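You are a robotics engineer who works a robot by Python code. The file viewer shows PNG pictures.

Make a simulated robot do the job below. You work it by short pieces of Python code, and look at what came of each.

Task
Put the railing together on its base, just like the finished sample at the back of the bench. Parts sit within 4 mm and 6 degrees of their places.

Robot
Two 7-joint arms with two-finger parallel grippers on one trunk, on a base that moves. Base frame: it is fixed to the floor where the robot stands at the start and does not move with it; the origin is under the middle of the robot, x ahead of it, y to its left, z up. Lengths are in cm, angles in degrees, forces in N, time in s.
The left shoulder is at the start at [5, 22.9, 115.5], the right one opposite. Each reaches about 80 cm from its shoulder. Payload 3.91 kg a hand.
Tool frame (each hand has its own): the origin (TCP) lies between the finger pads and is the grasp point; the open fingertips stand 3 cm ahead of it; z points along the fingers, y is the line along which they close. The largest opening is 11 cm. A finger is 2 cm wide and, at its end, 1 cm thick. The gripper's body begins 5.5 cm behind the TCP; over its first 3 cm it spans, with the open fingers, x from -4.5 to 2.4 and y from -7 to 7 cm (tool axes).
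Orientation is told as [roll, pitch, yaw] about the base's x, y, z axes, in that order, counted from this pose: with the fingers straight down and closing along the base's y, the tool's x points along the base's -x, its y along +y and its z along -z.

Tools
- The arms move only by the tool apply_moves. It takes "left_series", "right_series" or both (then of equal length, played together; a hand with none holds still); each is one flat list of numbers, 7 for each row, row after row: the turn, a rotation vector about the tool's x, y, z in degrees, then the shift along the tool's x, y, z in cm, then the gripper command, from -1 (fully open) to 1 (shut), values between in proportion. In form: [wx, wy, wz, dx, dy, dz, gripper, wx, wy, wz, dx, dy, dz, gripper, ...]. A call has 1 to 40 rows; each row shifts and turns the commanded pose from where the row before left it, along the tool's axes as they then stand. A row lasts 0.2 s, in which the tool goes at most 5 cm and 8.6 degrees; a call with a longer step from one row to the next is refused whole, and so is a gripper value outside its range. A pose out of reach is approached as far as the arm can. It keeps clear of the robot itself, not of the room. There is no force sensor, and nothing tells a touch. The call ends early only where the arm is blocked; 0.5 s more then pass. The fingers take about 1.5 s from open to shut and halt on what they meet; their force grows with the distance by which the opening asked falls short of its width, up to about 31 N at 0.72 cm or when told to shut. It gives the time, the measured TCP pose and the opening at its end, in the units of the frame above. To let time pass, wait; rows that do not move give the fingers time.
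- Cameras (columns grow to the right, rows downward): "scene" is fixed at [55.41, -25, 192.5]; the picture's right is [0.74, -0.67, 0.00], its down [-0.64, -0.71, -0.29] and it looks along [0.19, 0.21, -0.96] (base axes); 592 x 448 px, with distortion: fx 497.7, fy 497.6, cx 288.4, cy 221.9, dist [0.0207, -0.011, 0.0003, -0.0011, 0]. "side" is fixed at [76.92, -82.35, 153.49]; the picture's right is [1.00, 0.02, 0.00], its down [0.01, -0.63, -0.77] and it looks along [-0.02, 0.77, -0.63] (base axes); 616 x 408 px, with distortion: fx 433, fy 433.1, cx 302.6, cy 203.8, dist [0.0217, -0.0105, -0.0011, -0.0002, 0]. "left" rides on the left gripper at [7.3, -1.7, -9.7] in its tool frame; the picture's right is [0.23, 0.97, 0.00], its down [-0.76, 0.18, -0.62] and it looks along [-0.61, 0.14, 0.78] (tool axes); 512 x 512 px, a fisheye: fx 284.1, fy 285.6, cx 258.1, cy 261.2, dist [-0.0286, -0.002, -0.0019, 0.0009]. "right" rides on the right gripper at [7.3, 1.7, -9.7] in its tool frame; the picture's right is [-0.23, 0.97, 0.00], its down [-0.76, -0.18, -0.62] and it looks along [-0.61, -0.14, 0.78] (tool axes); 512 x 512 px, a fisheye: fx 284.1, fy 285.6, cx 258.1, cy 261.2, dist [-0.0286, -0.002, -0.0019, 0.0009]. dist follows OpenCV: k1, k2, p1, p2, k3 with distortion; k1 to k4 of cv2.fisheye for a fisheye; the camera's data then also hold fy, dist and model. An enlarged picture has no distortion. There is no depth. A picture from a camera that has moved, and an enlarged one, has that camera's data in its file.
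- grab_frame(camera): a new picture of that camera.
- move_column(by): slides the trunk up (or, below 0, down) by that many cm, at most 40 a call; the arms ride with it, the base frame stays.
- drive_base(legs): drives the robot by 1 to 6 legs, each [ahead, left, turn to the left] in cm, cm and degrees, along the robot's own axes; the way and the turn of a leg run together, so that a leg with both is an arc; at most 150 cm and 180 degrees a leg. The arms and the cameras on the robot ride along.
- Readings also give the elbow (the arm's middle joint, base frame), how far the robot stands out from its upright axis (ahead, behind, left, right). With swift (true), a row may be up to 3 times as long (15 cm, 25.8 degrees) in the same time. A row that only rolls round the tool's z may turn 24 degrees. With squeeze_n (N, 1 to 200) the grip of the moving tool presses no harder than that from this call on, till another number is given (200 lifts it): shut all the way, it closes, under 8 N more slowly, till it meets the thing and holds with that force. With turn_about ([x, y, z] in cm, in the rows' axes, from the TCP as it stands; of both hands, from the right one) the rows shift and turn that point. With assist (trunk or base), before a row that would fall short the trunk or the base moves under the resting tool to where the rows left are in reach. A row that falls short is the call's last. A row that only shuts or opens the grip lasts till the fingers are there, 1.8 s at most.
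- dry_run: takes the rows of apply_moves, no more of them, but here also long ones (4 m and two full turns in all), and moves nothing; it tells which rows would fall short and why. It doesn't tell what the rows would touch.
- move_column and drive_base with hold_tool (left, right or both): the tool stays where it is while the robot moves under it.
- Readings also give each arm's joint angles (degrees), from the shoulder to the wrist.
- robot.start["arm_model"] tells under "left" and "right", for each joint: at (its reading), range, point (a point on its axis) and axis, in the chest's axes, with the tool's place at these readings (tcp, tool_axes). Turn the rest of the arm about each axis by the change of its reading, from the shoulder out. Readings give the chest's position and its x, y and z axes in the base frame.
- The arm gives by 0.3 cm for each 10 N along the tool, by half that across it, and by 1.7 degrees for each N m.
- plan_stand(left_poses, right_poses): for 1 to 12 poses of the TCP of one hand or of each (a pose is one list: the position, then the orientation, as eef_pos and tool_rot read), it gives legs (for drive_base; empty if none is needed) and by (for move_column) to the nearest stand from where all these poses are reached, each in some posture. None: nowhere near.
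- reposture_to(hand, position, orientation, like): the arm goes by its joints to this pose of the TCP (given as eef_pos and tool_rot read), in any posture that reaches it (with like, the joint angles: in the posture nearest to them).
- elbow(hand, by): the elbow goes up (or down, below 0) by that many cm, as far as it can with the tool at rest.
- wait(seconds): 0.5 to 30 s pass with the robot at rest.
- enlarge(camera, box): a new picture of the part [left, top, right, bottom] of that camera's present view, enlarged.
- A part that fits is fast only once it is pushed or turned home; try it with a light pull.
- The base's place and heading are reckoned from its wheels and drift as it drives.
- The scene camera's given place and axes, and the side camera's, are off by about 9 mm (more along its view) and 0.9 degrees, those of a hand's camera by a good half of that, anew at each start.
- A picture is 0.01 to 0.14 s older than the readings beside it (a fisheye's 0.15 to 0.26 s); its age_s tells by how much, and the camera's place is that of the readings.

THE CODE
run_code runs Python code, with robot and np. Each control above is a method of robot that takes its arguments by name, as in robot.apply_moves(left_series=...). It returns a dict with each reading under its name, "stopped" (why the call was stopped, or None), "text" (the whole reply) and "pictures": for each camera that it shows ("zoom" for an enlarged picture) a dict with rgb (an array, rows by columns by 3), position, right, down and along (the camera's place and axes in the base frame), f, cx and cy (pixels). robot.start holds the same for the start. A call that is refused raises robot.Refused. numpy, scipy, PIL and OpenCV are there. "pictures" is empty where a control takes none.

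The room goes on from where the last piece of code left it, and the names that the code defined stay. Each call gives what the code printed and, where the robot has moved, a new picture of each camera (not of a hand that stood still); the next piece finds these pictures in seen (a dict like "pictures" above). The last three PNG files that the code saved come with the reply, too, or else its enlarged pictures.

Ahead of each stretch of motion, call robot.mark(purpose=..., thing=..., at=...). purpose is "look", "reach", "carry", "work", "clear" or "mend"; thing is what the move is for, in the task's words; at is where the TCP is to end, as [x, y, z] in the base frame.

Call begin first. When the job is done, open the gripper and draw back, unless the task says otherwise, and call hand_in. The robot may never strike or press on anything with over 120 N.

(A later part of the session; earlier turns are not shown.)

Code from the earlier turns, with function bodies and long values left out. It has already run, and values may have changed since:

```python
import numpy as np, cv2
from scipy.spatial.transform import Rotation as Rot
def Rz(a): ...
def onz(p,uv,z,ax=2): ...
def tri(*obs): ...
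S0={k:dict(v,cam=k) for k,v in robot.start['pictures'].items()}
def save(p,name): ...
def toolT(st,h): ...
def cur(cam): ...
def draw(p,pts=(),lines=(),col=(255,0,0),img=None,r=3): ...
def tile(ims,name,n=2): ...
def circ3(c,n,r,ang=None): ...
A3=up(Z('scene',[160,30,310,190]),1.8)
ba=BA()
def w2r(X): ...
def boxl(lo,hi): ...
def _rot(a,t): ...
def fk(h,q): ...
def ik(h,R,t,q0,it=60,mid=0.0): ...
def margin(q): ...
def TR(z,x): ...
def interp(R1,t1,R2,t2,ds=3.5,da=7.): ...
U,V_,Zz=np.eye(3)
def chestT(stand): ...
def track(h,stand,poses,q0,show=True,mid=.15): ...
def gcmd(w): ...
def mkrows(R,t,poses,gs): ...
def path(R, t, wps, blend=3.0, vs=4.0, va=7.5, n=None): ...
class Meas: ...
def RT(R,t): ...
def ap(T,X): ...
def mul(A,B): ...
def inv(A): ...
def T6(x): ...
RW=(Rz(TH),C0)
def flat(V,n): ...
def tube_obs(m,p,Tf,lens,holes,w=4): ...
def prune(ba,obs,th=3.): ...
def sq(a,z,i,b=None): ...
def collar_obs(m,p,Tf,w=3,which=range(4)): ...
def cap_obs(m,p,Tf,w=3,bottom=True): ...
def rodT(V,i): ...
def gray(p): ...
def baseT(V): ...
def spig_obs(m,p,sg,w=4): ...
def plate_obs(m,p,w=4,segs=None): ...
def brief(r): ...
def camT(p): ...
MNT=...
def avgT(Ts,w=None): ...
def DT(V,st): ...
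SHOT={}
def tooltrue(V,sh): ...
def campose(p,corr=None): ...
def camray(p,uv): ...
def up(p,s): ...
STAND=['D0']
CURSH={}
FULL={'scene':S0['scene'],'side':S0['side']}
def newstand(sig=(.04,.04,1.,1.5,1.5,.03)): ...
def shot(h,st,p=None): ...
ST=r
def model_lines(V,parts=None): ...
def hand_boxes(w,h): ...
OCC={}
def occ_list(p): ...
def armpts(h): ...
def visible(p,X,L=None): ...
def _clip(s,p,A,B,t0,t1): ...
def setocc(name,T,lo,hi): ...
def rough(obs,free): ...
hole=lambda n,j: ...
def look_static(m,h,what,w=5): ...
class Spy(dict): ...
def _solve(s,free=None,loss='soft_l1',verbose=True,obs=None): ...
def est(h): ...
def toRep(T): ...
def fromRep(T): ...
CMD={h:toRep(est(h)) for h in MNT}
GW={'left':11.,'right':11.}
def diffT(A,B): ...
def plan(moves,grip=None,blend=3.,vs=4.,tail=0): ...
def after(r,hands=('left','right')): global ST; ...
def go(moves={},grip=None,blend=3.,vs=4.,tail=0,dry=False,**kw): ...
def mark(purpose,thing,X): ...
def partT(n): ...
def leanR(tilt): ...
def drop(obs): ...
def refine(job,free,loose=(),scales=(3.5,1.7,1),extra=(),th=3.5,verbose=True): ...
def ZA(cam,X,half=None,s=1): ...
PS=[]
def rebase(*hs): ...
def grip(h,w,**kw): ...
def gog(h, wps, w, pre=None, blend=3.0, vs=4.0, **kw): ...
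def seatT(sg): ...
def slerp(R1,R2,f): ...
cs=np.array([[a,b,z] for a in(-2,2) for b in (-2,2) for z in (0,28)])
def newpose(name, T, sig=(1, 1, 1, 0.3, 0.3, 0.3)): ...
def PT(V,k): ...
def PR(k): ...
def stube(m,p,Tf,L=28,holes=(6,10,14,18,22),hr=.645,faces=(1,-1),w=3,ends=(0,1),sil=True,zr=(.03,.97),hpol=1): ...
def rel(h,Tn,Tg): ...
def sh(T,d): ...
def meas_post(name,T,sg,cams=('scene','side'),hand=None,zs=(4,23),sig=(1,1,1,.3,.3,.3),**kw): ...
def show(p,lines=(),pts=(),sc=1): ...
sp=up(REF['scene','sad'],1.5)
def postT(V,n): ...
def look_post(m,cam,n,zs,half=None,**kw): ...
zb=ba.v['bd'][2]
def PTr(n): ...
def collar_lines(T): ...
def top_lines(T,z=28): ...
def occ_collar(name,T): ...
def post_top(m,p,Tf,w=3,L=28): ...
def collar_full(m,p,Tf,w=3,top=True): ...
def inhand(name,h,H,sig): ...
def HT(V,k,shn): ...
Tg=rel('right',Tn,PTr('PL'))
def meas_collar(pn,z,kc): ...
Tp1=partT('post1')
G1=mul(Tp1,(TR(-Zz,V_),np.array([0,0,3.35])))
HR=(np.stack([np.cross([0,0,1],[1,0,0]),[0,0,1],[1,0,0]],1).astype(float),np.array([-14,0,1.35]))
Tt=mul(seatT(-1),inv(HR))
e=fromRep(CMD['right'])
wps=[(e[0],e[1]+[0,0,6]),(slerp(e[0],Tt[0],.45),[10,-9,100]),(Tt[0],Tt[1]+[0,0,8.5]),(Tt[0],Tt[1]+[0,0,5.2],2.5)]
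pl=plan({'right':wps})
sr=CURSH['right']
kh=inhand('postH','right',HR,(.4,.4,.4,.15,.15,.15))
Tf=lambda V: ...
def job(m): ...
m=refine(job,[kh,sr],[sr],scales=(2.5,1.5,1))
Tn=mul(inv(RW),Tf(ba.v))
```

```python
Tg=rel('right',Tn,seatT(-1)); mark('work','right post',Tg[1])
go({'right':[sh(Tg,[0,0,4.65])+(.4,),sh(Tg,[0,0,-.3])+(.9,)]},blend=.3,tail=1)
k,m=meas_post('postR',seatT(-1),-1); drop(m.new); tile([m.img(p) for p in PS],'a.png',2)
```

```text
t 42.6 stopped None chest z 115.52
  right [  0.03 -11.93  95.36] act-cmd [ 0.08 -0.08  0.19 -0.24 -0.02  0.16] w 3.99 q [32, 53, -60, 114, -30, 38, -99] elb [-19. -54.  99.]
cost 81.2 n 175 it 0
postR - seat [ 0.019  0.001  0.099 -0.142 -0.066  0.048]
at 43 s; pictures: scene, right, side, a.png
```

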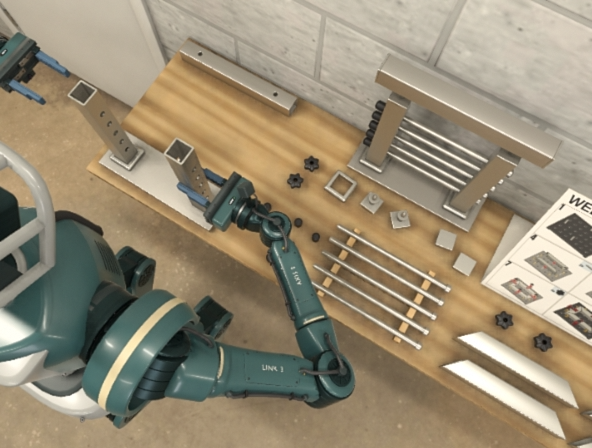

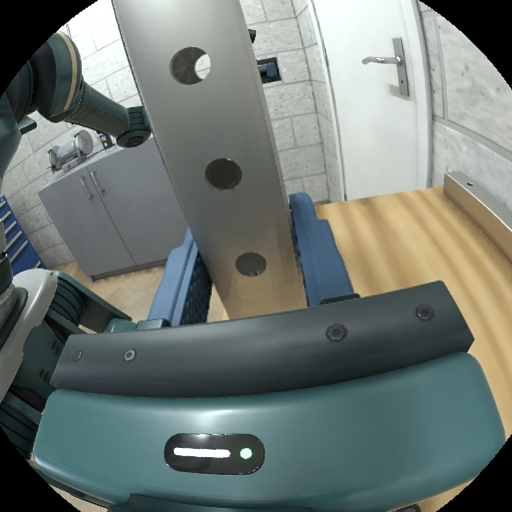

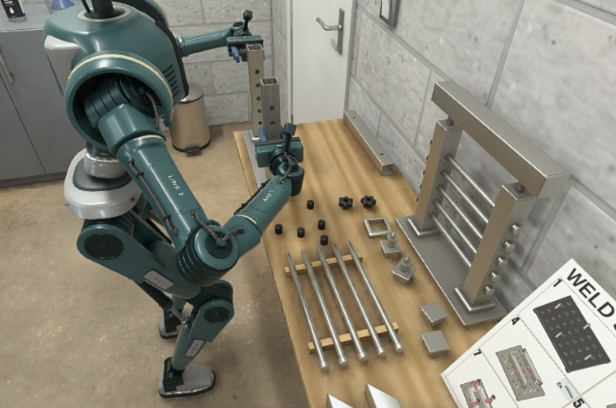

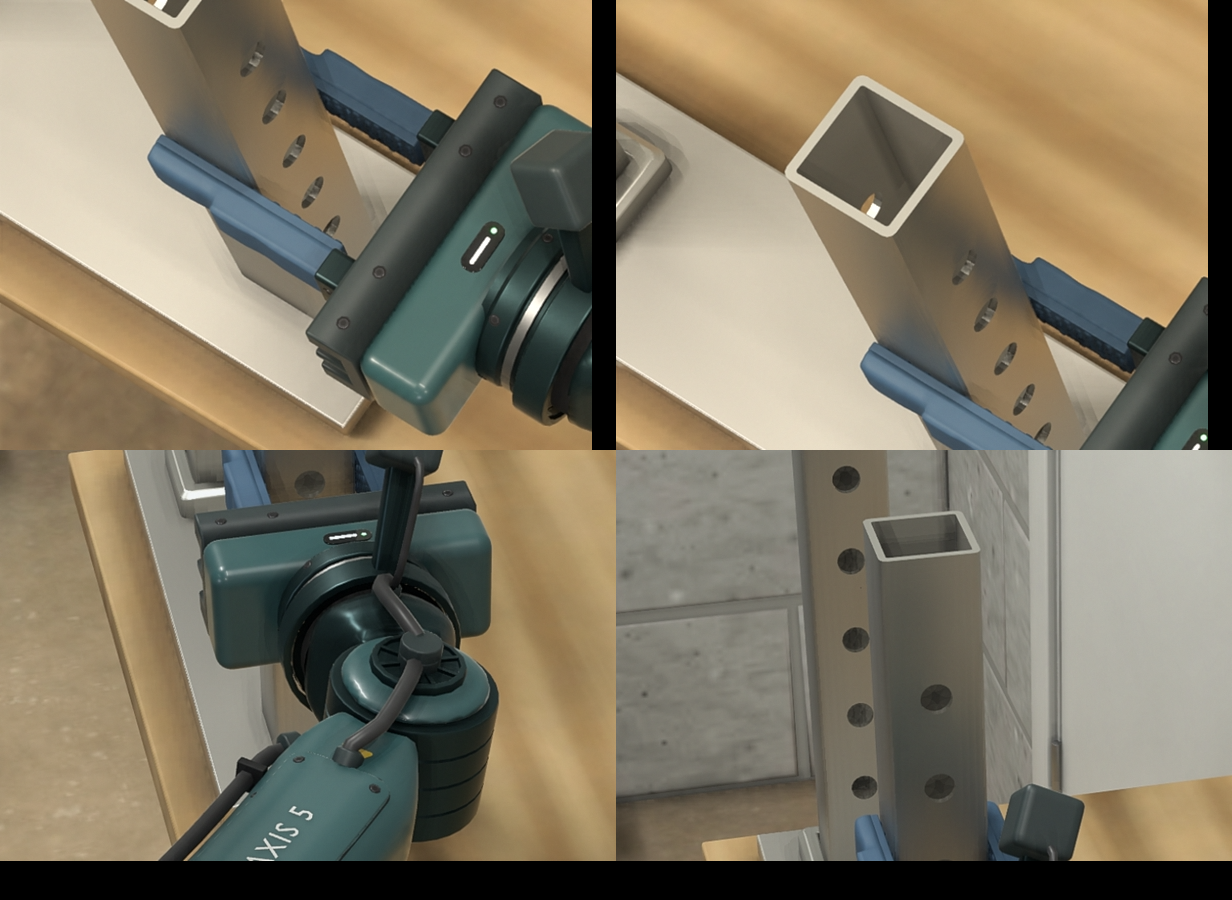

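```python
I3=np.eye(3)
def YT(u,v,yaw=0,z=80): return (Rz(yaw),np.array([u,v,z],float))
OBS={}
def ob_(n,T,lo,hi): OBS[n]=(T,np.array(lo,float),np.array(hi,float))
ob_('bench',YT(-7.5,0,1.3),(0,-160,-3),(44,18.5,0)); ob_('wall',YT(36.6,0,1.3),(0,-300,-80),(10,300,200))
ob_('switch',YT(36.6,0,1.3),(-2,0,34),(0,12,48)); ob_('base',partT('base'),(-5,-16,0),(5,16,1.4))
for n in ['PL','PR']: ob_(n,PTr(n),(-2,-2,0),(2,2,28)); ob_(n+'c',PTr(n),(-3,-3,0),(3,3,1.4))
ob_('rail',partT('rail'),(-2,-16,0),(2,16,4)); ob_('colB',partT('colB'),(-3,-3,0),(3,3,1.4))
for i in range(5):
    ob_('C%d'%i,partT('C%d'%i),(-.85,-.85,0),(.85,.85,2.1)); Tr=mul(inv(RW),rodT(ba.v,i)); ob_('rod%d'%i,Tr,(-.58,-28,-.58),(.58,0,.58)); ob_('head%d'%i,Tr,(-.9,-29,-.9),(.9,-27.8,.9))
ob_('rackA',YT(-2.5,-45.2,1.3),(-2.2,-.65,0),(16.6,.65,2.2)); ob_('rackB',YT(-2.05,-64.1,1.3),(-2.2,-.65,0),(16.6,.65,2.2))
for n,u in [('knob1',(920,672)),('knob2',(837,760))]:
    X=w2r(onz(A3,u,82.6)); print(n,X); ob_(n,YT(*X[:2]),(-2.2,-2.2,0),(2.2,2.2,3))
sad=[w2r(onz(sp,u,82.55)) for u in [(474,367),(505,512),(654,492),(623,346)]]; print(sad)
d=np.roll(sad,-1,0)-sad; yaw2=np.mean((np.degrees(np.arctan2(d[:,1],d[:,0]))+45)%90-45); print(yaw2,np.mean(sad,0))
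ba.add('sad1',[20.86,-44.07,-6.4]); ba.add('sad2',np.r_[np.mean(sad,0)[:2],yaw2]); ba.add('plug1',[22.2,-62.8,11]); ba.add('plug2',[19.3,-68.9,-1.2])
for n in ['sad1','sad2']: ob_(n,partT(n),(-2,-2,0),(2,2,2.55)); ob_(n+'p',partT(n),(-1.1,-1.1,0),(1.1,1.1,6.6))
for n in ['plug1','plug2']: ob_(n,partT(n),(-2,-2,0),(2,2,2.5))
SMP=YT(31.65,-50.3,1.3); ob_('sbase',SMP,(-5,-16,0),(5,16,1.4)); ob_('sample',SMP,(-2.2,-16.4,0),(2.2,16.4,36.8))
X=[w2r(onz(S0['scene'],u,z)) for u,z in [((481,283),80.3),((592,348),80.3),((455,337),80),((477,332),84),((442,366),80),((463,360),84),((503,319),82.6)]]; print(X)
X,e_=tri((S0['scene'],(570,189)),(S0['side'],(571,259))); print('board top',w2r(X),e_)
ob_('mitre',YT(-3,-74.5,1.3),(-1.5,-32,0),(12,0,4)); ob_('board',YT(19,-73.5,1.3),(0,-60,0),(18,0,32))
def sdf(X,ob):
    T,lo,hi=ob; Y=(X-T[1])@T[0]; q=np.abs(Y-(lo+hi)/2)-(hi-lo)/2; return np.linalg.norm(np.maximum(q,0),axis=1)+np.minimum(q.max(1),0)
def boxpts(lo,hi,step=.5):
    g=[np.linspace(a,b,max(2,int(np.ceil((b-a)/step))+1)) for a,b in zip(lo,hi)]; X=np.stack(np.meshgrid(*g,indexing='ij'),-1).reshape(-1,3)
    return X[np.any((X==np.array(lo))|(X==np.array(hi)),1)]
def handB(w,h):
    y=MNT[h][1][1]; B=hand_boxes(w,h); B[2]=((-3.2,-3.2,-16),(3.2,3.2,-11.2)); return B+[((6.2,y-1.7,-12.8),(9.4,y+1.7,-8.9)),((2.3,y-.9,-13.5),(6.5,y+.9,-10.5))]
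def handpts(w,h): return np.concatenate([boxpts(lo,hi,.5 if k>2 and k<9 else 1.) for k,(lo,hi) in enumerate(handB(w,h))])
def chest_est(h):
    s=SHOT[CURSH[h]]; R,t,_,_=fk(h,s['q']); return mul(est(h),inv((R,t)))
def check(h,poses,w,skip=(),held=None,th=1.2,q0=None,chest=None,arm=True):
    HP=handpts(w,h); worst={}; q=np.array(q0 if q0 is not None else SHOT[CURSH[h]]['q'],float); C=chest or chest_est(h); me=0; mm=99
    for i,T in enumerate(poses):
        X=ap(T,HP); sets=[('hand',X,0)]
        if held is not None: sets.append(('held',ap(T,held),0))
        if arm:
            q,e,P=ik(h,*mul(inv(C),T),q,it=14,mid=.15); P=ap(C,P); me=max(me,e); mm=min(mm,margin(q))
            sets+=[('fore',np.linspace(P[3],P[5],12),4.8),('upper',np.linspace(P[1],P[3],10),5.5)]
        for n,ob in OBS.items():
            if n in skip: continue
            for nm,Y,rr in sets:
                d=sdf(Y,ob).min()-rr
                if d<(th if rr==0 else th+2.5) and d<worst.get((n,nm),(99,))[0]: worst[n,nm]=(round(float(d),2),i)
    print(h,'N',len(poses),'close:',worst,('| ik err %.1f margin %.0f q %s elbow %s'%(me,mm,np.round(q).astype(int).tolist(),P[3].round(0))) if arm else ''); return q
def chk(moves,w=None,**kw):
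    pl=plan(moves,blend=kw.pop('blend',3.))
    for h in moves: check(h,[fromRep(T) for T in pl[h][1]],w or GW[h],**kw)
TcB=partT('colB'); GcB=mul(TcB,(Rz(-90)@leanR(55),np.array([-1.6,0,2.68])))
e=est('right'); mv={'right':[sh(e,[0,-6,0]),(slerp(e[0],GcB[0],.5),[11,-29,94]),sh(GcB,[-1.5,0,7]),sh(GcB,[-.5,0,3.5])+(2.5,)]}
chk(mv,7.4); check('right',[sh(GcB,[-.5,0,3]),GcB],7.4,arm=False)
```

```text
knob1 [ 21.58  -27.089  82.6  ]
knob2 [ 15.758 -26.161  82.6  ]
[array([ 20.832, -48.872,  82.55 ]), array([ 17.888, -51.387,  82.55 ]), array([ 20.366, -54.307,  82.55 ]), array([ 23.363, -51.803,  82.55 ])]
40.37751380736131 [ 20.612 -51.592  82.55 ]
[array([ 17.983, -74.267,  80.3  ]), array([  18.043, -100.744,   80.3  ]), array([  4.254, -74.744,  80.   ]), array([  6.729, -77.221,  84.   ]), array([ -2.709, -75.119,  80.   ]), array([  0.006, -77.263,  84.   ]), array([ 12.606, -81.138,  82.6  ])]
board top [ 32.653 -73.924 106.629] [0.09, 0.09]
right N 18 close: {} | ik err 0.0 margin 24 q [68, 59, -98, 109, 8, -52, -88] elbow [-14. -56. 109.]
right N 2 close: {('bench', 'hand'): (0.12, 1), ('colB', 'hand'): (0.7, 1), ('knob1', 'hand'): (1.18, 1), ('sad1', 'hand'): (1.08, 1)}
at 43 s; pictures: none, as the robot has not moved
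```

```python
mark('clear','right post',est('right')[1]+[0,-6,0])
gog('right',[sh(Tg,[0,0,0])+(1.,)],6.4)
setocc('PR',postT(ba.v,'PR'),(-1.85,-1.85,0),(1.85,1.85,27.9))
mark('reach','collar',GcB[1])
go(mv,{'right':(7.4,.4)})
```

```text
t 43.7 stopped None chest z 115.51
  right [ -0.02 -11.87  95.21] act-cmd [ 0.03 -0.02 -0.26 -0.11 -0.03  0.29] w 6.38 q [32, 53, -60, 114, -30, 38, -99] elb [-19. -54.  99.]
t 47.8 stopped None chest z 115.69
  right [ 19.   -35.74  85.89] act-cmd [ 0.03 -0.1  -0.26 -0.2  -0.17 -0.18] w 7.37 q [68, 59, -99, 108, 7, -52, -87] elb [-14. -56. 109.]
at 48 s; pictures: scene, right, side
```

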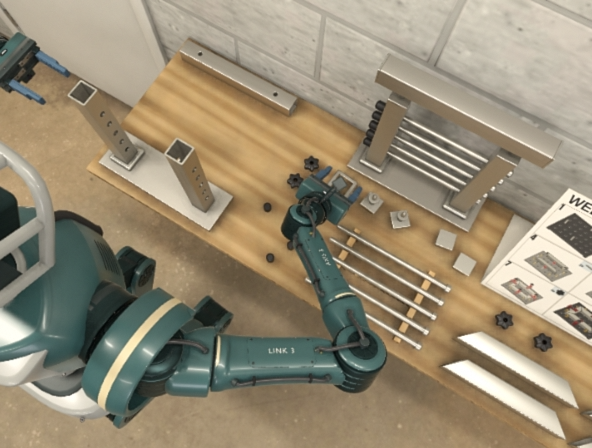

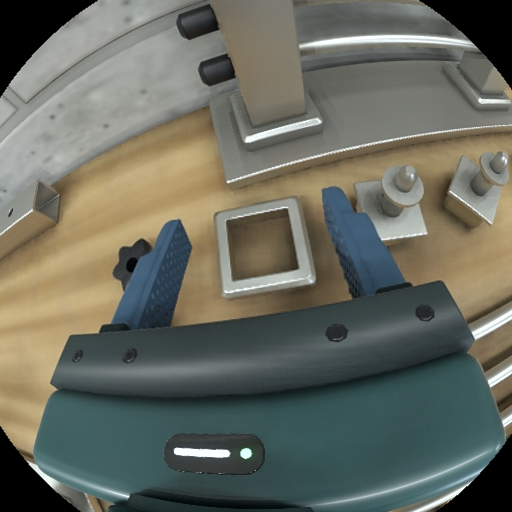

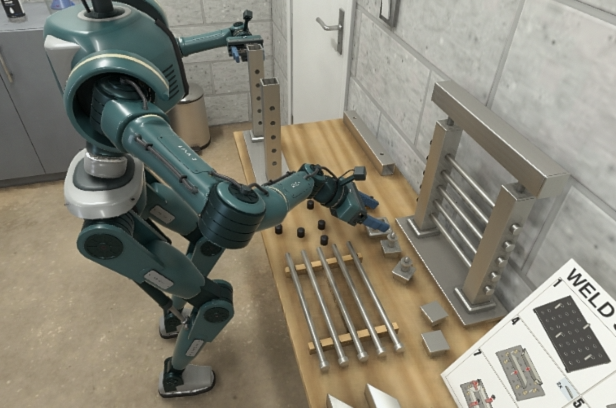

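```python
sr=CURSH['right']
def job(m):
    p=ZA('right',ap(flat(ba.v,'colB'),[0,0,1]),60); occ_collar('colB',flat(ba.v,'colB')); collar_full(m,p,lambda V:flat(V,'colB')); PS[:]=[p]
    PS.extend(look_static(m,'right',['rail:-12'],3))
    for c in ['scene','side']:
        for n in ['PL','PR']: look_post(m,c,n,[5,23])
m=refine(job,[sr,'PR','PL'],[sr]); ba.show(sr,'PR','PL'); OB_h7=m.new
sd1=ZA('right',ap(flat(ba.v,'sad1'),[0,0,3]),50); sd2=ZA('right',ap(flat(ba.v,'sad2'),[0,0,3]),50)
tile([m.img(p) for p in PS]+[sd1['rgb'],sd2['rgb']],'a.png'); print(diffT(est('right'),GcB))
```

```text
cost 139.5 n 441 it 0
s27r [ 0.095  0.054 -0.205  0.204  0.05  -0.249] +- [0.095 0.138 0.072 0.032 0.013 0.035]
PR [0.028 0.028 0.125] +- [0.006 0.004 0.175]
PL [ 0.039  0.025 -0.412] +- [0.007 0.006 0.192]
[ 0.56   0.137 -3.547  0.314  0.213 -0.014]
at 48 s; pictures: a.png
```

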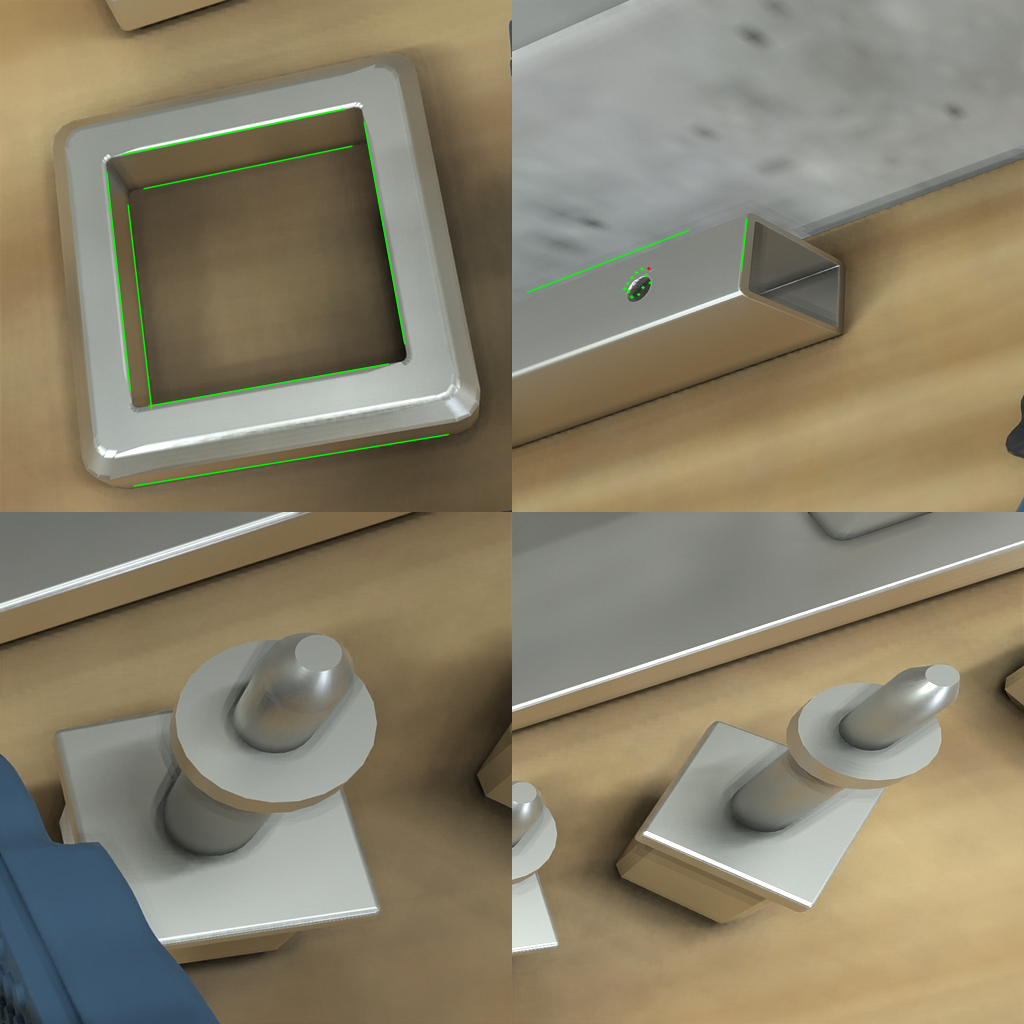

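```python
SSIG=np.array([.1,.1,.1,.13,.13,.13])
for n in SHOT: ba.pr[n]=(np.zeros(6),SSIG*(.6 if int(n[1:-1])<4 else 1))
def shot(h,st,p=None,usecmd=True):
    p=p or cur(h); n='s%d%s'%(len(SHOT),h[0]); T=avgT([toolT(st,h),mul(camT(p),inv(MNT[h]))])
    SHOT[n]=dict(T=T,st=STAND[-1],h=h,w=st[h+'_gripper_width'],q=st[h+'_joint angles'],cmd=CMD[h]); ba.add(n,np.zeros(6),SSIG)
    D=mul(inv(T),CMD[h]); x=np.r_[np.degrees(Rot.from_matrix(D[0]).as_rotvec()),D[1]]
    if usecmd and np.linalg.norm(x[3:])<.45: ba.v[n]=x*[.3,.3,.3,.7,.7,.7]
    p['shot']=n; p['cam']=h; CURSH[h]=n; FULL[h]=p; return n
rebase('right')
gog('right',[GcB+(1.5,)],0)
HC=mul(inv(est('right')),partT('colB')); HC=(HC[0]@Rz(-90),HC[1]); print('collar in hand',HC)
for i in range(4): OCC.pop('colB%d'%i,None)
OBS.pop('colB')
Tt=mul(sh(PTr('PR'),[0,0,28.8]),inv(HC)); e=fromRep(CMD['right'])
mv={'right':[sh(e,[0,0,7]),(slerp(e[0],Tt[0],.55),[9,-25,105]),sh(Tt,[0,-5,1.2]),Tt+(2.,)]}
chk(mv,6,held=ap(HC,boxpts((-3,-3,0),(3,3,1.4))))
```

```text
t 49.8 stopped None chest z 115.68
  right [ 19.5  -35.62  82.65] act-cmd [ 0.04  0.02 -0.01  0.06 -0.03 -0.2 ] w 5.93 q [64, 56, -99, 103, 3, -50, -84] elb [-14. -55. 107.]
collar in hand (array([[ 0.003,  0.573,  0.819],
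       [ 1.   , -0.003, -0.001],
       [ 0.002,  0.819, -0.573]]), array([-1.291,  0.019,  2.814]))
right N 18 close: {('PR', 'held'): (0.8, 17)} | ik err 9.1 margin 1 q [51, 32, -22, 129, 95, -89, -171] elbow [ -9. -46. 100.]
at 50 s; pictures: scene, right, left, side
```

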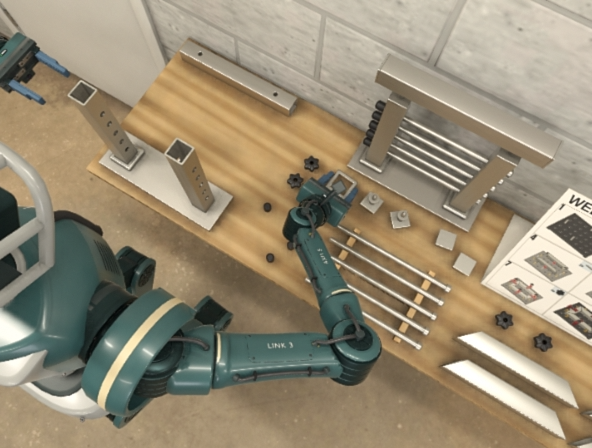

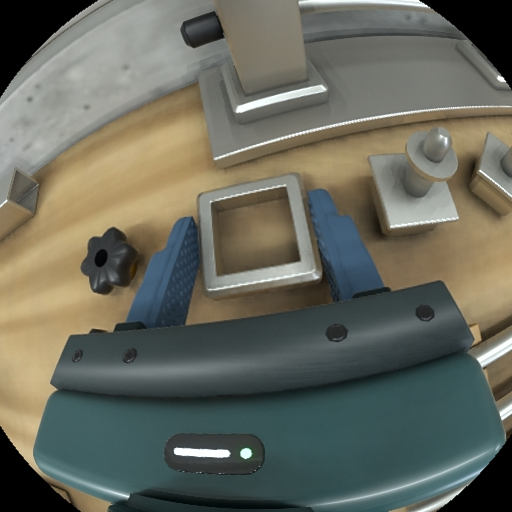

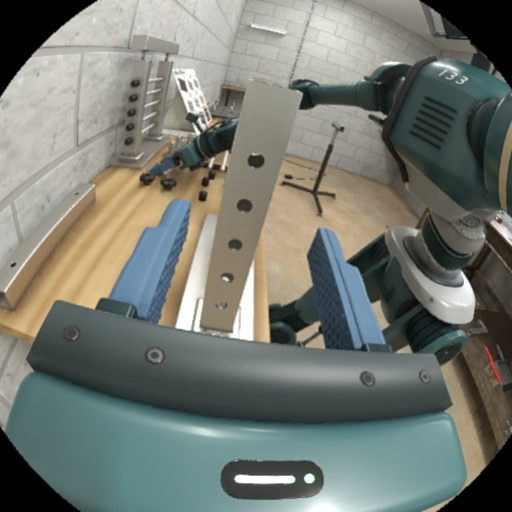

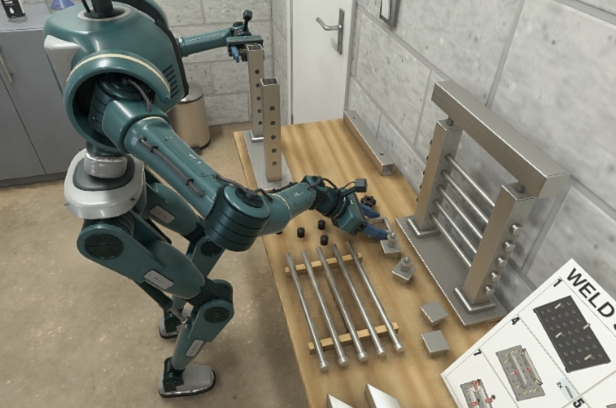

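```python
def simq(h,poses,q0=None,C=None):
    q=np.array(q0 if q0 is not None else SHOT[CURSH[h]]['q'],float); C=C or chest_est(h); Q=[q]; E=[]
    for T in poses: q,e,P=ik(h,*mul(inv(C),T),q,it=14,mid=.15); Q.append(q); E.append(e)
    Q=np.array(Q); return Q,max(E),min(margin(q) for q in Q[1:]),np.abs(np.diff(Q,axis=0)).max()
def railposes(mv,h,**k): return [fromRep(T) for T in plan(mv,**k)[h][1]]
for mid in [[9,-25,92],[9,-25,96],[11,-29,94],[8,-22,90]]:
  for tl in [55,68,78]:
    for yw in [-50,-30]:
        mv={'right':[sh(e,[0,0,5]),(Rz(yw)@leanR(tl),mid),sh(Tt,[0,-8,-5]),sh(Tt,[0,-5,1.2]),Tt+(2.,)]}
        Q,er,mg,dq=simq('right',railposes(mv,'right')); print(mid,tl,yw,len(Q),'err %.1f marg %.0f dq %.0f'%(er,mg,dq),Q[-1].round())
```

```text
[9, -25, 92] 55 -50 20 err 8.8 marg 1 dq 145 [  50.   32.  -22.  129.   95.  -90. -171.]
[9, -25, 92] 55 -30 21 err 0.0 marg 1 dq 36 [ 117.   56. -105.  125.  -42.   40.  -38.]
[9, -25, 92] 68 -50 21 err 0.0 marg 1 dq 50 [ 115.   57. -102.  125.  -44.   41.  -37.]
[9, -25, 92] 68 -30 21 err 0.0 marg 17 dq 16 [ 117.   57. -104.  125.  -43.   40.  -38.]
[9, -25, 92] 78 -50 22 err 0.0 marg 15 dq 23 [109.  57. -94. 125. -49.  44. -33.]
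[9, -25, 92] 78 -30 22 err 0.0 marg 18 dq 17 [ 76.  52. -57. 125. -67.  60. -20.]
[9, -25, 96] 55 -50 20 err 8.8 marg 1 dq 145 [  50.   32.  -22.  129.   95.  -90. -171.]
[9, -25, 96] 55 -30 21 err 8.8 marg 1 dq 145 [  50.   32.  -22.  129.   95.  -90. -171.]
[9, -25, 96] 68 -50 21 err 8.9 marg 1 dq 139 [  45.   18.  -12.  129.   88. -104. -171.]
[9, -25, 96] 68 -30 21 err 0.0 marg 3 dq 17 [ 120.   56. -108.  125.  -40.   39.  -40.]
[9, -25, 96] 78 -50 22 err 0.0 marg 4 dq 31 [ 118.   56. -105.  125.  -42.   40.  -38.]
[9, -25, 96] 78 -30 22 err 0.0 marg 18 dq 13 [ 89.  56. -72. 125. -60.  53. -24.]
[11, -29, 94] 55 -50 20 err 8.8 marg 1 dq 145 [  50.   32.  -22.  129.   95.  -90. -171.]
[11, -29, 94] 55 -30 21 err 0.0 marg 1 dq 83 [ 114.   57. -101.  125.  -45.   41.  -36.]
[11, -29, 94] 68 -50 21 err 0.0 marg 1 dq 35 [ 115.   57. -102.  125.  -44.   41.  -37.]
[11, -29, 94] 68 -30 21 err 0.0 marg 18 dq 15 [ 116.   57. -103.  125.  -44.   41.  -37.]
[11, -29, 94] 78 -50 22 err 0.0 marg 17 dq 24 [ 67.  48. -46. 125. -72.  68. -17.]
[11, -29, 94] 78 -30 22 err 0.0 marg 18 dq 14 [ 80.  54. -62. 125. -64.  58. -21.]
[8, -22, 90] 55 -50 20 err 7.7 marg 1 dq 98 [ 131.   53. -120.  125.  -29.   35.  -50.]
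[8, -22, 90] 55 -30 21 err 0.0 marg 1 dq 35 [ 119.   56. -107.  125.  -41.   39.  -40.]
[8, -22, 90] 68 -50 21 err 0.0 marg 1 dq 56 [ 118.   56. -105.  125.  -42.   40.  -39.]
[8, -22, 90] 68 -30 21 err 0.0 marg 15 dq 20 [ 118.   56. -105.  125.  -42.   40.  -39.]
[8, -22, 90] 78 -50 22 err 0.0 marg 8 dq 27 [ 118.   56. -105.  125.  -42.   40.  -39.]
[8, -22, 90] 78 -30 22 err 0.0 marg 18 dq 16 [ 75.  52. -56. 125. -67.  61. -19.]
at 50 s; pictures: none, as the robot has not moved
```

```python
mv={'right':[sh(e,[0,0,5]),(Rz(-30)@leanR(70),[10,-27,93]),sh(Tt,[0,-8,-5]),sh(Tt,[0,-5,1.4]),Tt+(2.,)]}
chk(mv,6,held=ap(HC,boxpts((-3,-3,0),(3,3,1.4))),th=1.8)
mark('carry','collar',Tt[1]-[0,0,28.8])
go(mv)
```

```text
right N 20 close: {('bench', 'held'): (1.77, 0), ('PR', 'held'): (0.8, 19), ('PR', 'hand'): (1.36, 19)} | ik err 0.0 margin 18 q [112, 57, -99, 125, -46, 42, -35] elbow [-13. -55. 123.]
t 54.2 stopped None chest z 115.64
  right [ -0.02 -12.42 112.81] act-cmd [ 0.02 -0.01 -0.03  0.13  0.01 -0.05] w 5.93 q [121, 56, -108, 125, -39, 39, -41] elb [-14. -55. 125.]
at 54 s; pictures: scene, right, left, side
```

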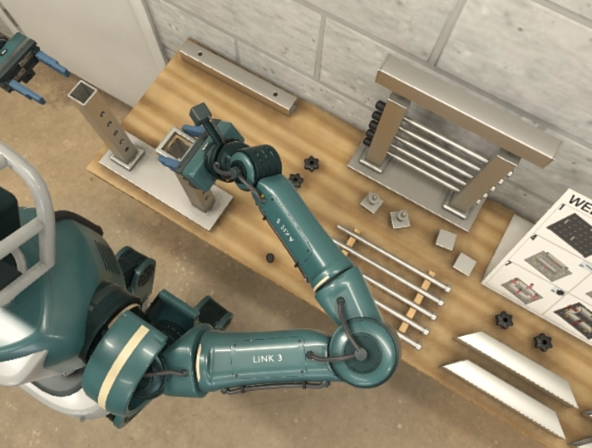

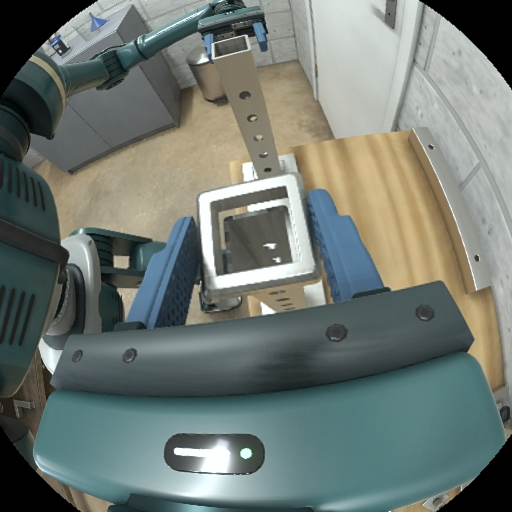

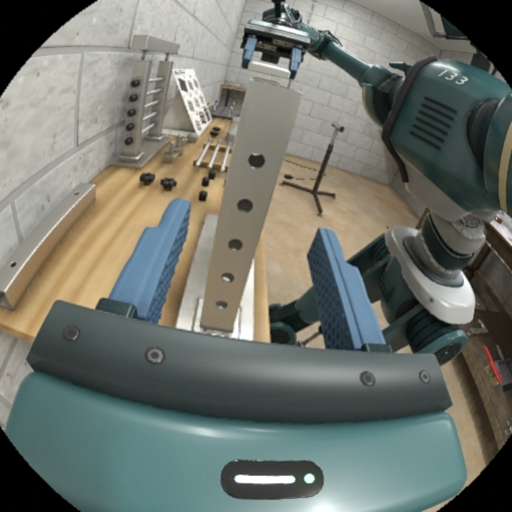

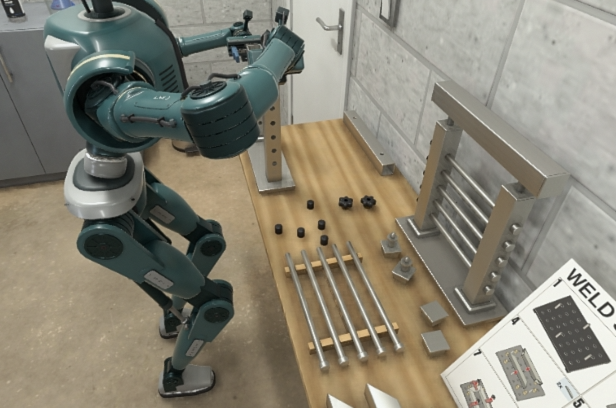

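```python
sr=CURSH['right']; kc=inhand('colH','right',HC,(.3,.3,.3,.08,.08,.08)); CT=HT(ba.v,kc,sr)
def job(m):
    occ_collar('col',HT(ba.v,kc,sr)); p=ZA('right',ap(CT,[0,0,.5]),70)
    collar_full(m,p,lambda V:HT(V,kc,sr)); post_top(m,p,lambda V:postT(V,'PR'),w=4); PS[:]=[p]
    PS.extend(look_post(m,'right','PL',[20],60)); PS.extend(look_static(m,'right',['rail:-8'],3))
    p=ZA('scene',ap(CT,[0,0,0])); collar_full(m,p,lambda V:HT(V,kc,sr)); PS.append(p)
m=refine(job,[kc,sr],[],scales=(3,1.6,1)); ba.show(kc,sr); tile([m.img(p) for p in PS],'a.png',2); OB_h8=m.new
Tn=mul(inv(RW),HT(ba.v,kc,sr)); print('collar - post top',diffT(sh(PTr('PR'),[0,0,28]),Tn))
```

```text
cost 43.9 n 117 it 0
colH_10 [ 0.159 -0.035 -0.102 -0.056  0.026  0.074] +- [0.242 0.251 0.161 0.01  0.015 0.031]
s29r [ 0.04  -0.043  0.143  0.016  0.055 -0.15 ] +- [0.03  0.037 0.034 0.016 0.009 0.023]
collar - post top [ 0.049 -0.128  0.88   0.301  0.125 -0.219]
at 54 s; pictures: a.png
```

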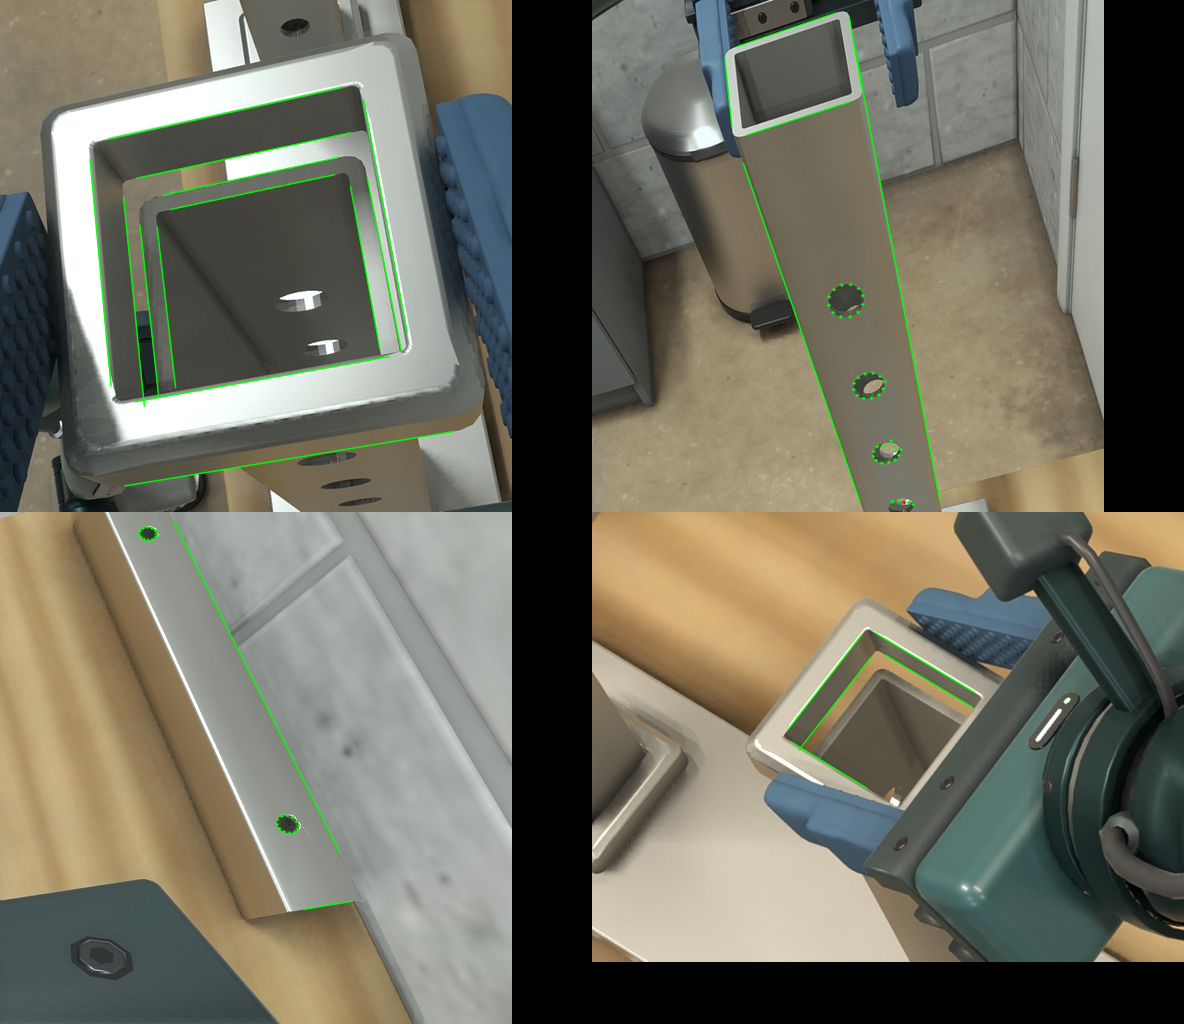

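```python
for i in range(4): OCC.pop('col%d'%i,None)
Tg=rel('right',Tn,PTr('PR'))
go({'right':[sh(Tg,[0,0,28.5])+(.3,),sh(Tg,[0,0,26.3])+(.6,)]},blend=.2)
save(ZA('right',ap(HT(ba.v,kc,CURSH['right']),[0,0,.5]),70),'a.png')
Q,er,mg,dq=simq('right',railposes({'right':[Tg]},'right')); print(er,mg,dq,Q[-1].round())
```

```text
t 55.9 stopped None chest z 115.64
  right [ -0.04 -12.33 110.23] act-cmd [ 0.05 -0.06 -0.03  0.3   0.15  0.05] w 5.93 q [118, 56, -110, 126, -42, 36, -42] elb [-14. -55. 124.]
4.468059479179008e-14 16.620927735784704 7.740747112716875 [  70.   51. -107.  113.  -64.   21.  -62.]
at 56 s; pictures: scene, right, side, a.png
```

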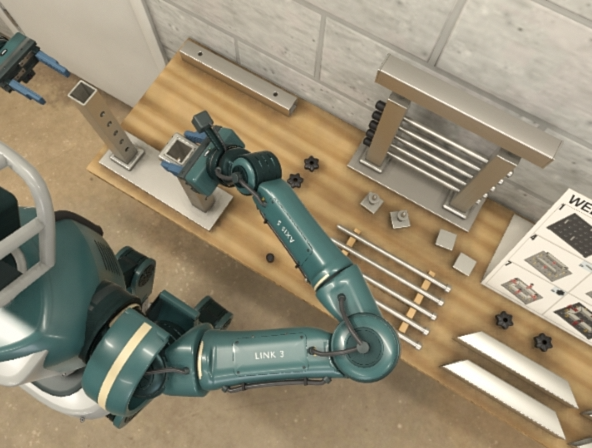

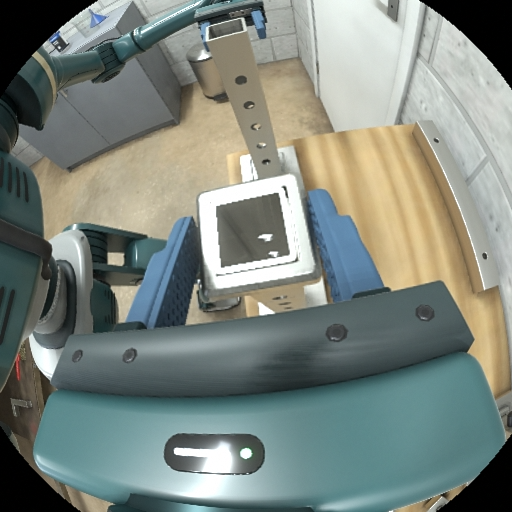

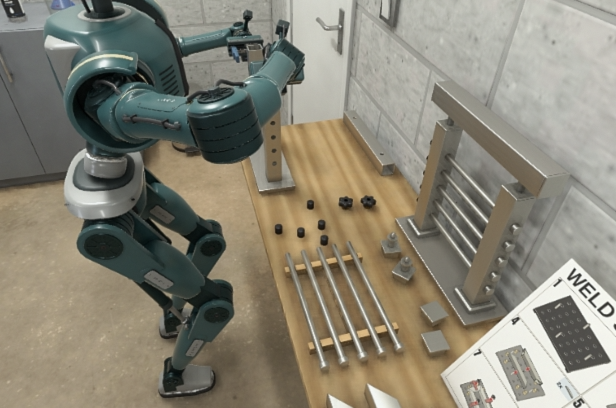

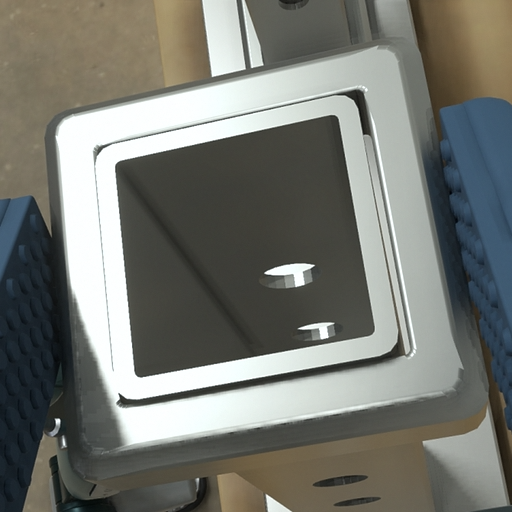

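```python
gog('right',[sh(Tg,[0,0,3])+(2.8,),sh(Tg,[0,0,-.03])+(1.,)],7.4,blend=.2)
print(chest_est('right'))
def rodR(i): return mul(inv(RW),rodT(ba.v,i))
TILT=50; HROD=inv((leanR(TILT),np.array([0,-21.3,1.15])))  # rod (origin at tip, y toward tip) in tool
def rod_goal(j,vtip): return mul(partT('base'),(I3,np.array([0,vtip,zb+6+4*j])))
Lobs=(Rz(35)@TR(-V_,Zz),np.array([-11,9,98.]))
for stand in [(-35.5,-21,0,115.5),(-35.5,-23,0,112),(-37,-24,0,110)]:
    print(stand)
    track('right',stand,[('r0',*mul(rodR(0),inv(HROD))),('in0',*mul(rod_goal(0,-13.5),inv(HROD))),('home0',*mul(rod_goal(0,21),inv(HROD))),('r4',*mul(rodR(4),inv(HROD))),('in4',*mul(rod_goal(4,-13.5),inv(HROD))),('home4',*mul(rod_goal(4,5.3),inv(HROD)))],ST['right_joint angles'])
    track('left',stand,[('obs',*Lobs)],ST['left_joint angles'])
```

```text
t 59.1 stopped None chest z 115.46
  right [ -0.08 -12.22  83.91] act-cmd [ 0.01  0.05 -0.03  0.23  0.04 -0.03] w 7.44 q [77, 49, -116, 113, -53, 16, -70] elb [ -9. -52. 110.]
(array([[ 1.   , -0.001, -0.002],
       [ 0.001,  1.   ,  0.003],
       [ 0.002, -0.003,  1.   ]]), array([-35.543,  -7.153, 115.455]))
(-35.5, -21, 0, 115.5)
  r0         [  52   84  -87   84  -35   69 -119] err 0.0 worst 0.0 marg 46 elbow [-26 -75 112]
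  in0        [ 59  67 -84 119 -69  41 -60] err 0.0 worst 0.0 marg 25 elbow [-18 -72 109]
  home0      [  63    5  -89   94 -114   40   -3] err 0.0 worst 0.0 marg 28 elbow [ -3 -45 102]
  r4         [  56   56  -70   47  -48   86 -113] err 0.0 worst 0.0 marg 29 elbow [-15 -69 105]
  in4        [ 71  70 -66 127 -61  59 -42] err 0.0 worst 0.0 marg 17 elbow [-19 -72 112]
  home4      [ 80  34 -77 121 -89  51  -5] err 0.0 worst 0.0 marg 23 elbow [ -4 -60 111]
  obs        [-37  13  49 129 125 -82 107] err 0.0 worst 0.0 marg 15 elbow [-48  11  91]
(-35.5, -23, 0, 112)
  r0         [  58   88  -88   92  -37   68 -112] err 0.0 worst 0.0 marg 47 elbow [-28 -77 110]
  in0        [ 64  66 -84 123 -71  42 -51] err 0.0 worst 0.0 marg 21 elbow [-17 -73 106]
  home0      [  69    2  -89   93 -112   41    1] err 0.0 worst 0.0 marg 25 elbow [ -2 -45 101]
  r4         [  58   61  -71   58  -48   84 -106] err 0.0 worst 0.0 marg 31 elbow [-16 -72 104]
  in4        [ 78  66 -66 126 -60  60 -34] err 0.0 worst 0.0 marg 18 elbow [-16 -73 110]
  home4      [ 86  30 -77 119 -86  51  -2] err 0.0 worst 0.0 marg 25 elbow [ -3 -60 111]
  obs        [-35  17  55 130 128 -83 114] err 0.0 worst 0.0 marg 14 elbow [-46  11  87]
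(-37, -24, 0, 110)
  r0         [  61   87  -87   93  -39   69 -107] err 0.0 worst 0.0 marg 46 elbow [-29 -78 108]
  in0        [ 68  63 -84 121 -70  44 -48] err 0.0 worst 0.0 marg 23 elbow [-17 -74 104]
  home0      [  73    0  -89   89 -106   40   -1] err 0.0 worst 0.0 marg 23 elbow [ -2 -45 101]
  r4         [  61   59  -71   58  -49   85 -102] err 0.0 worst 0.0 marg 30 elbow [-16 -73 102]
  in4        [ 82  62 -67 123 -59  62 -33] err 0.0 worst 0.0 marg 21 elbow [-16 -73 109]
  home4      [ 90  28 -78 114 -81  52  -4] err 0.0 worst 0.0 marg 30 elbow [ -4 -60 111]
  obs        [-32  21  56 129 129 -81 118] err 0.0 worst 0.0 marg 15 elbow [-46  12  85]
at 59 s; pictures: scene, right, side
```

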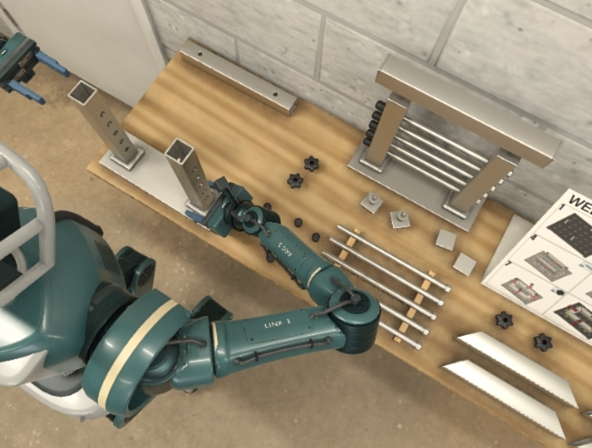

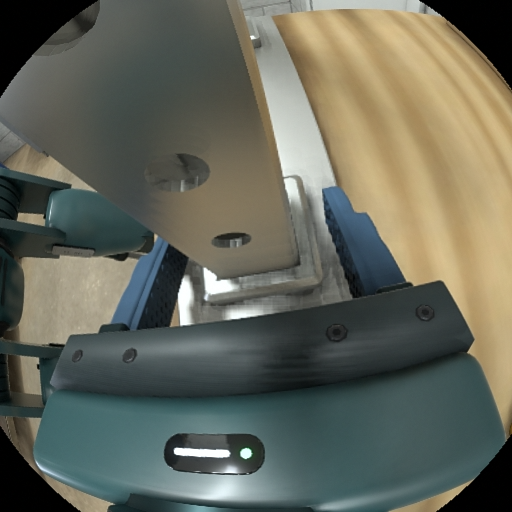

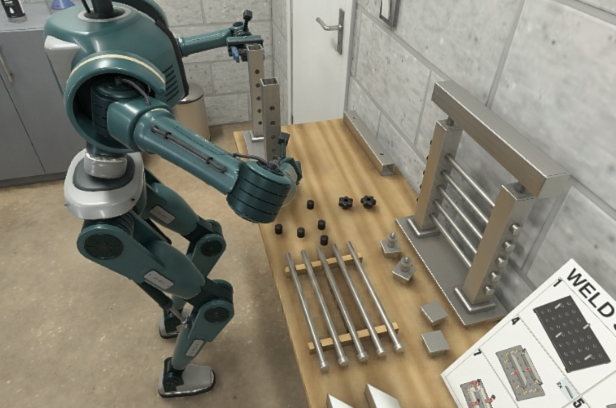

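```python
def drive(legs,**kw):
    old={h:mul(inv(chest_est(h)),fromRep(CMD[h])) for h in MNT}
    r=robot.drive_base(legs=legs,**kw); newstand()
    for h in MNT: CMD[h]=toolT(r,h)
    after(r); print('base',r['robot x, y, heading'],'chest',chest_est('right')[1]); return r
G=mul(rodR(0),inv(HROD)); e=fromRep(CMD['right']); el=fromRep(CMD['left'])
mv={'right':[sh(e,[0,-6,4.5]),sh(G,[0,13,7])],'left':[sh(Lobs,[0,13,0])]}
chk(mv,7.4,skip=('PRc','base'))
mark('reach','rod',G[1])
go(mv,{'right':(2.4,.3)})
drive([[0,-13,0]])
tile([draw(up(FULL[h],1.7),lines=[ap(postT(ba.v,n),l) for n in ['PL','PR'] for l in boxl((-2,-2,0),(2,2,28))]+[ap(flat(ba.v,'C%d'%i),circ3([0,0,1.8],Zz,.94)) for i in range(5)]) for h in MNT],'a.png')
```

```text
right N 11 close: {} | ik err 0.0 margin 26 q [68, 91, -93, 90, -37, 76, -111] elbow [-29. -61. 115.]
left N 11 close: {} | ik err 0.0 margin 14 q [-38, 12, 48, 130, 123, -82, 107] elbow [-48.  24.  91.]
t 61.9 stopped None chest z 115.42
  left [-11.01  21.96  98.01] act-cmd [-0.01 -0.04  0.01  0.06 -0.11 -0.01] w 6.47 q [-49, 23, 44, 131, 133, -68, 97] elb [-51.  29.  96.]
  right [ -2.08 -48.84  89.88] act-cmd [ 0.04  0.04 -0.09  0.43  0.17 -0.08] w 2.39 q [77, 90, -102, 89, -37, 76, -111] elb [-29. -61. 115.]
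t 63.7 stopped None chest z 115.51
  left [-10.95   9.32  97.96] act-cmd [ 0.02 -0.02  0.02 -0.01  0.01 -0.01] w 6.47 q [-49, 23, 44, 131, 133, -68, 97] elb [-51.  17.  96.]
  right [ -1.9  -61.33  89.71] act-cmd [-0.   -0.   -0.02 -0.06 -0.02 -0.03] w 2.39 q [77, 90, -102, 89, -37, 76, -111] elb [-29. -74. 115.]
base [35.39, -2.59, 14.9] chest [-35.35  -19.647 115.489]
at 64 s; pictures: scene, right, left, side, a.png
```

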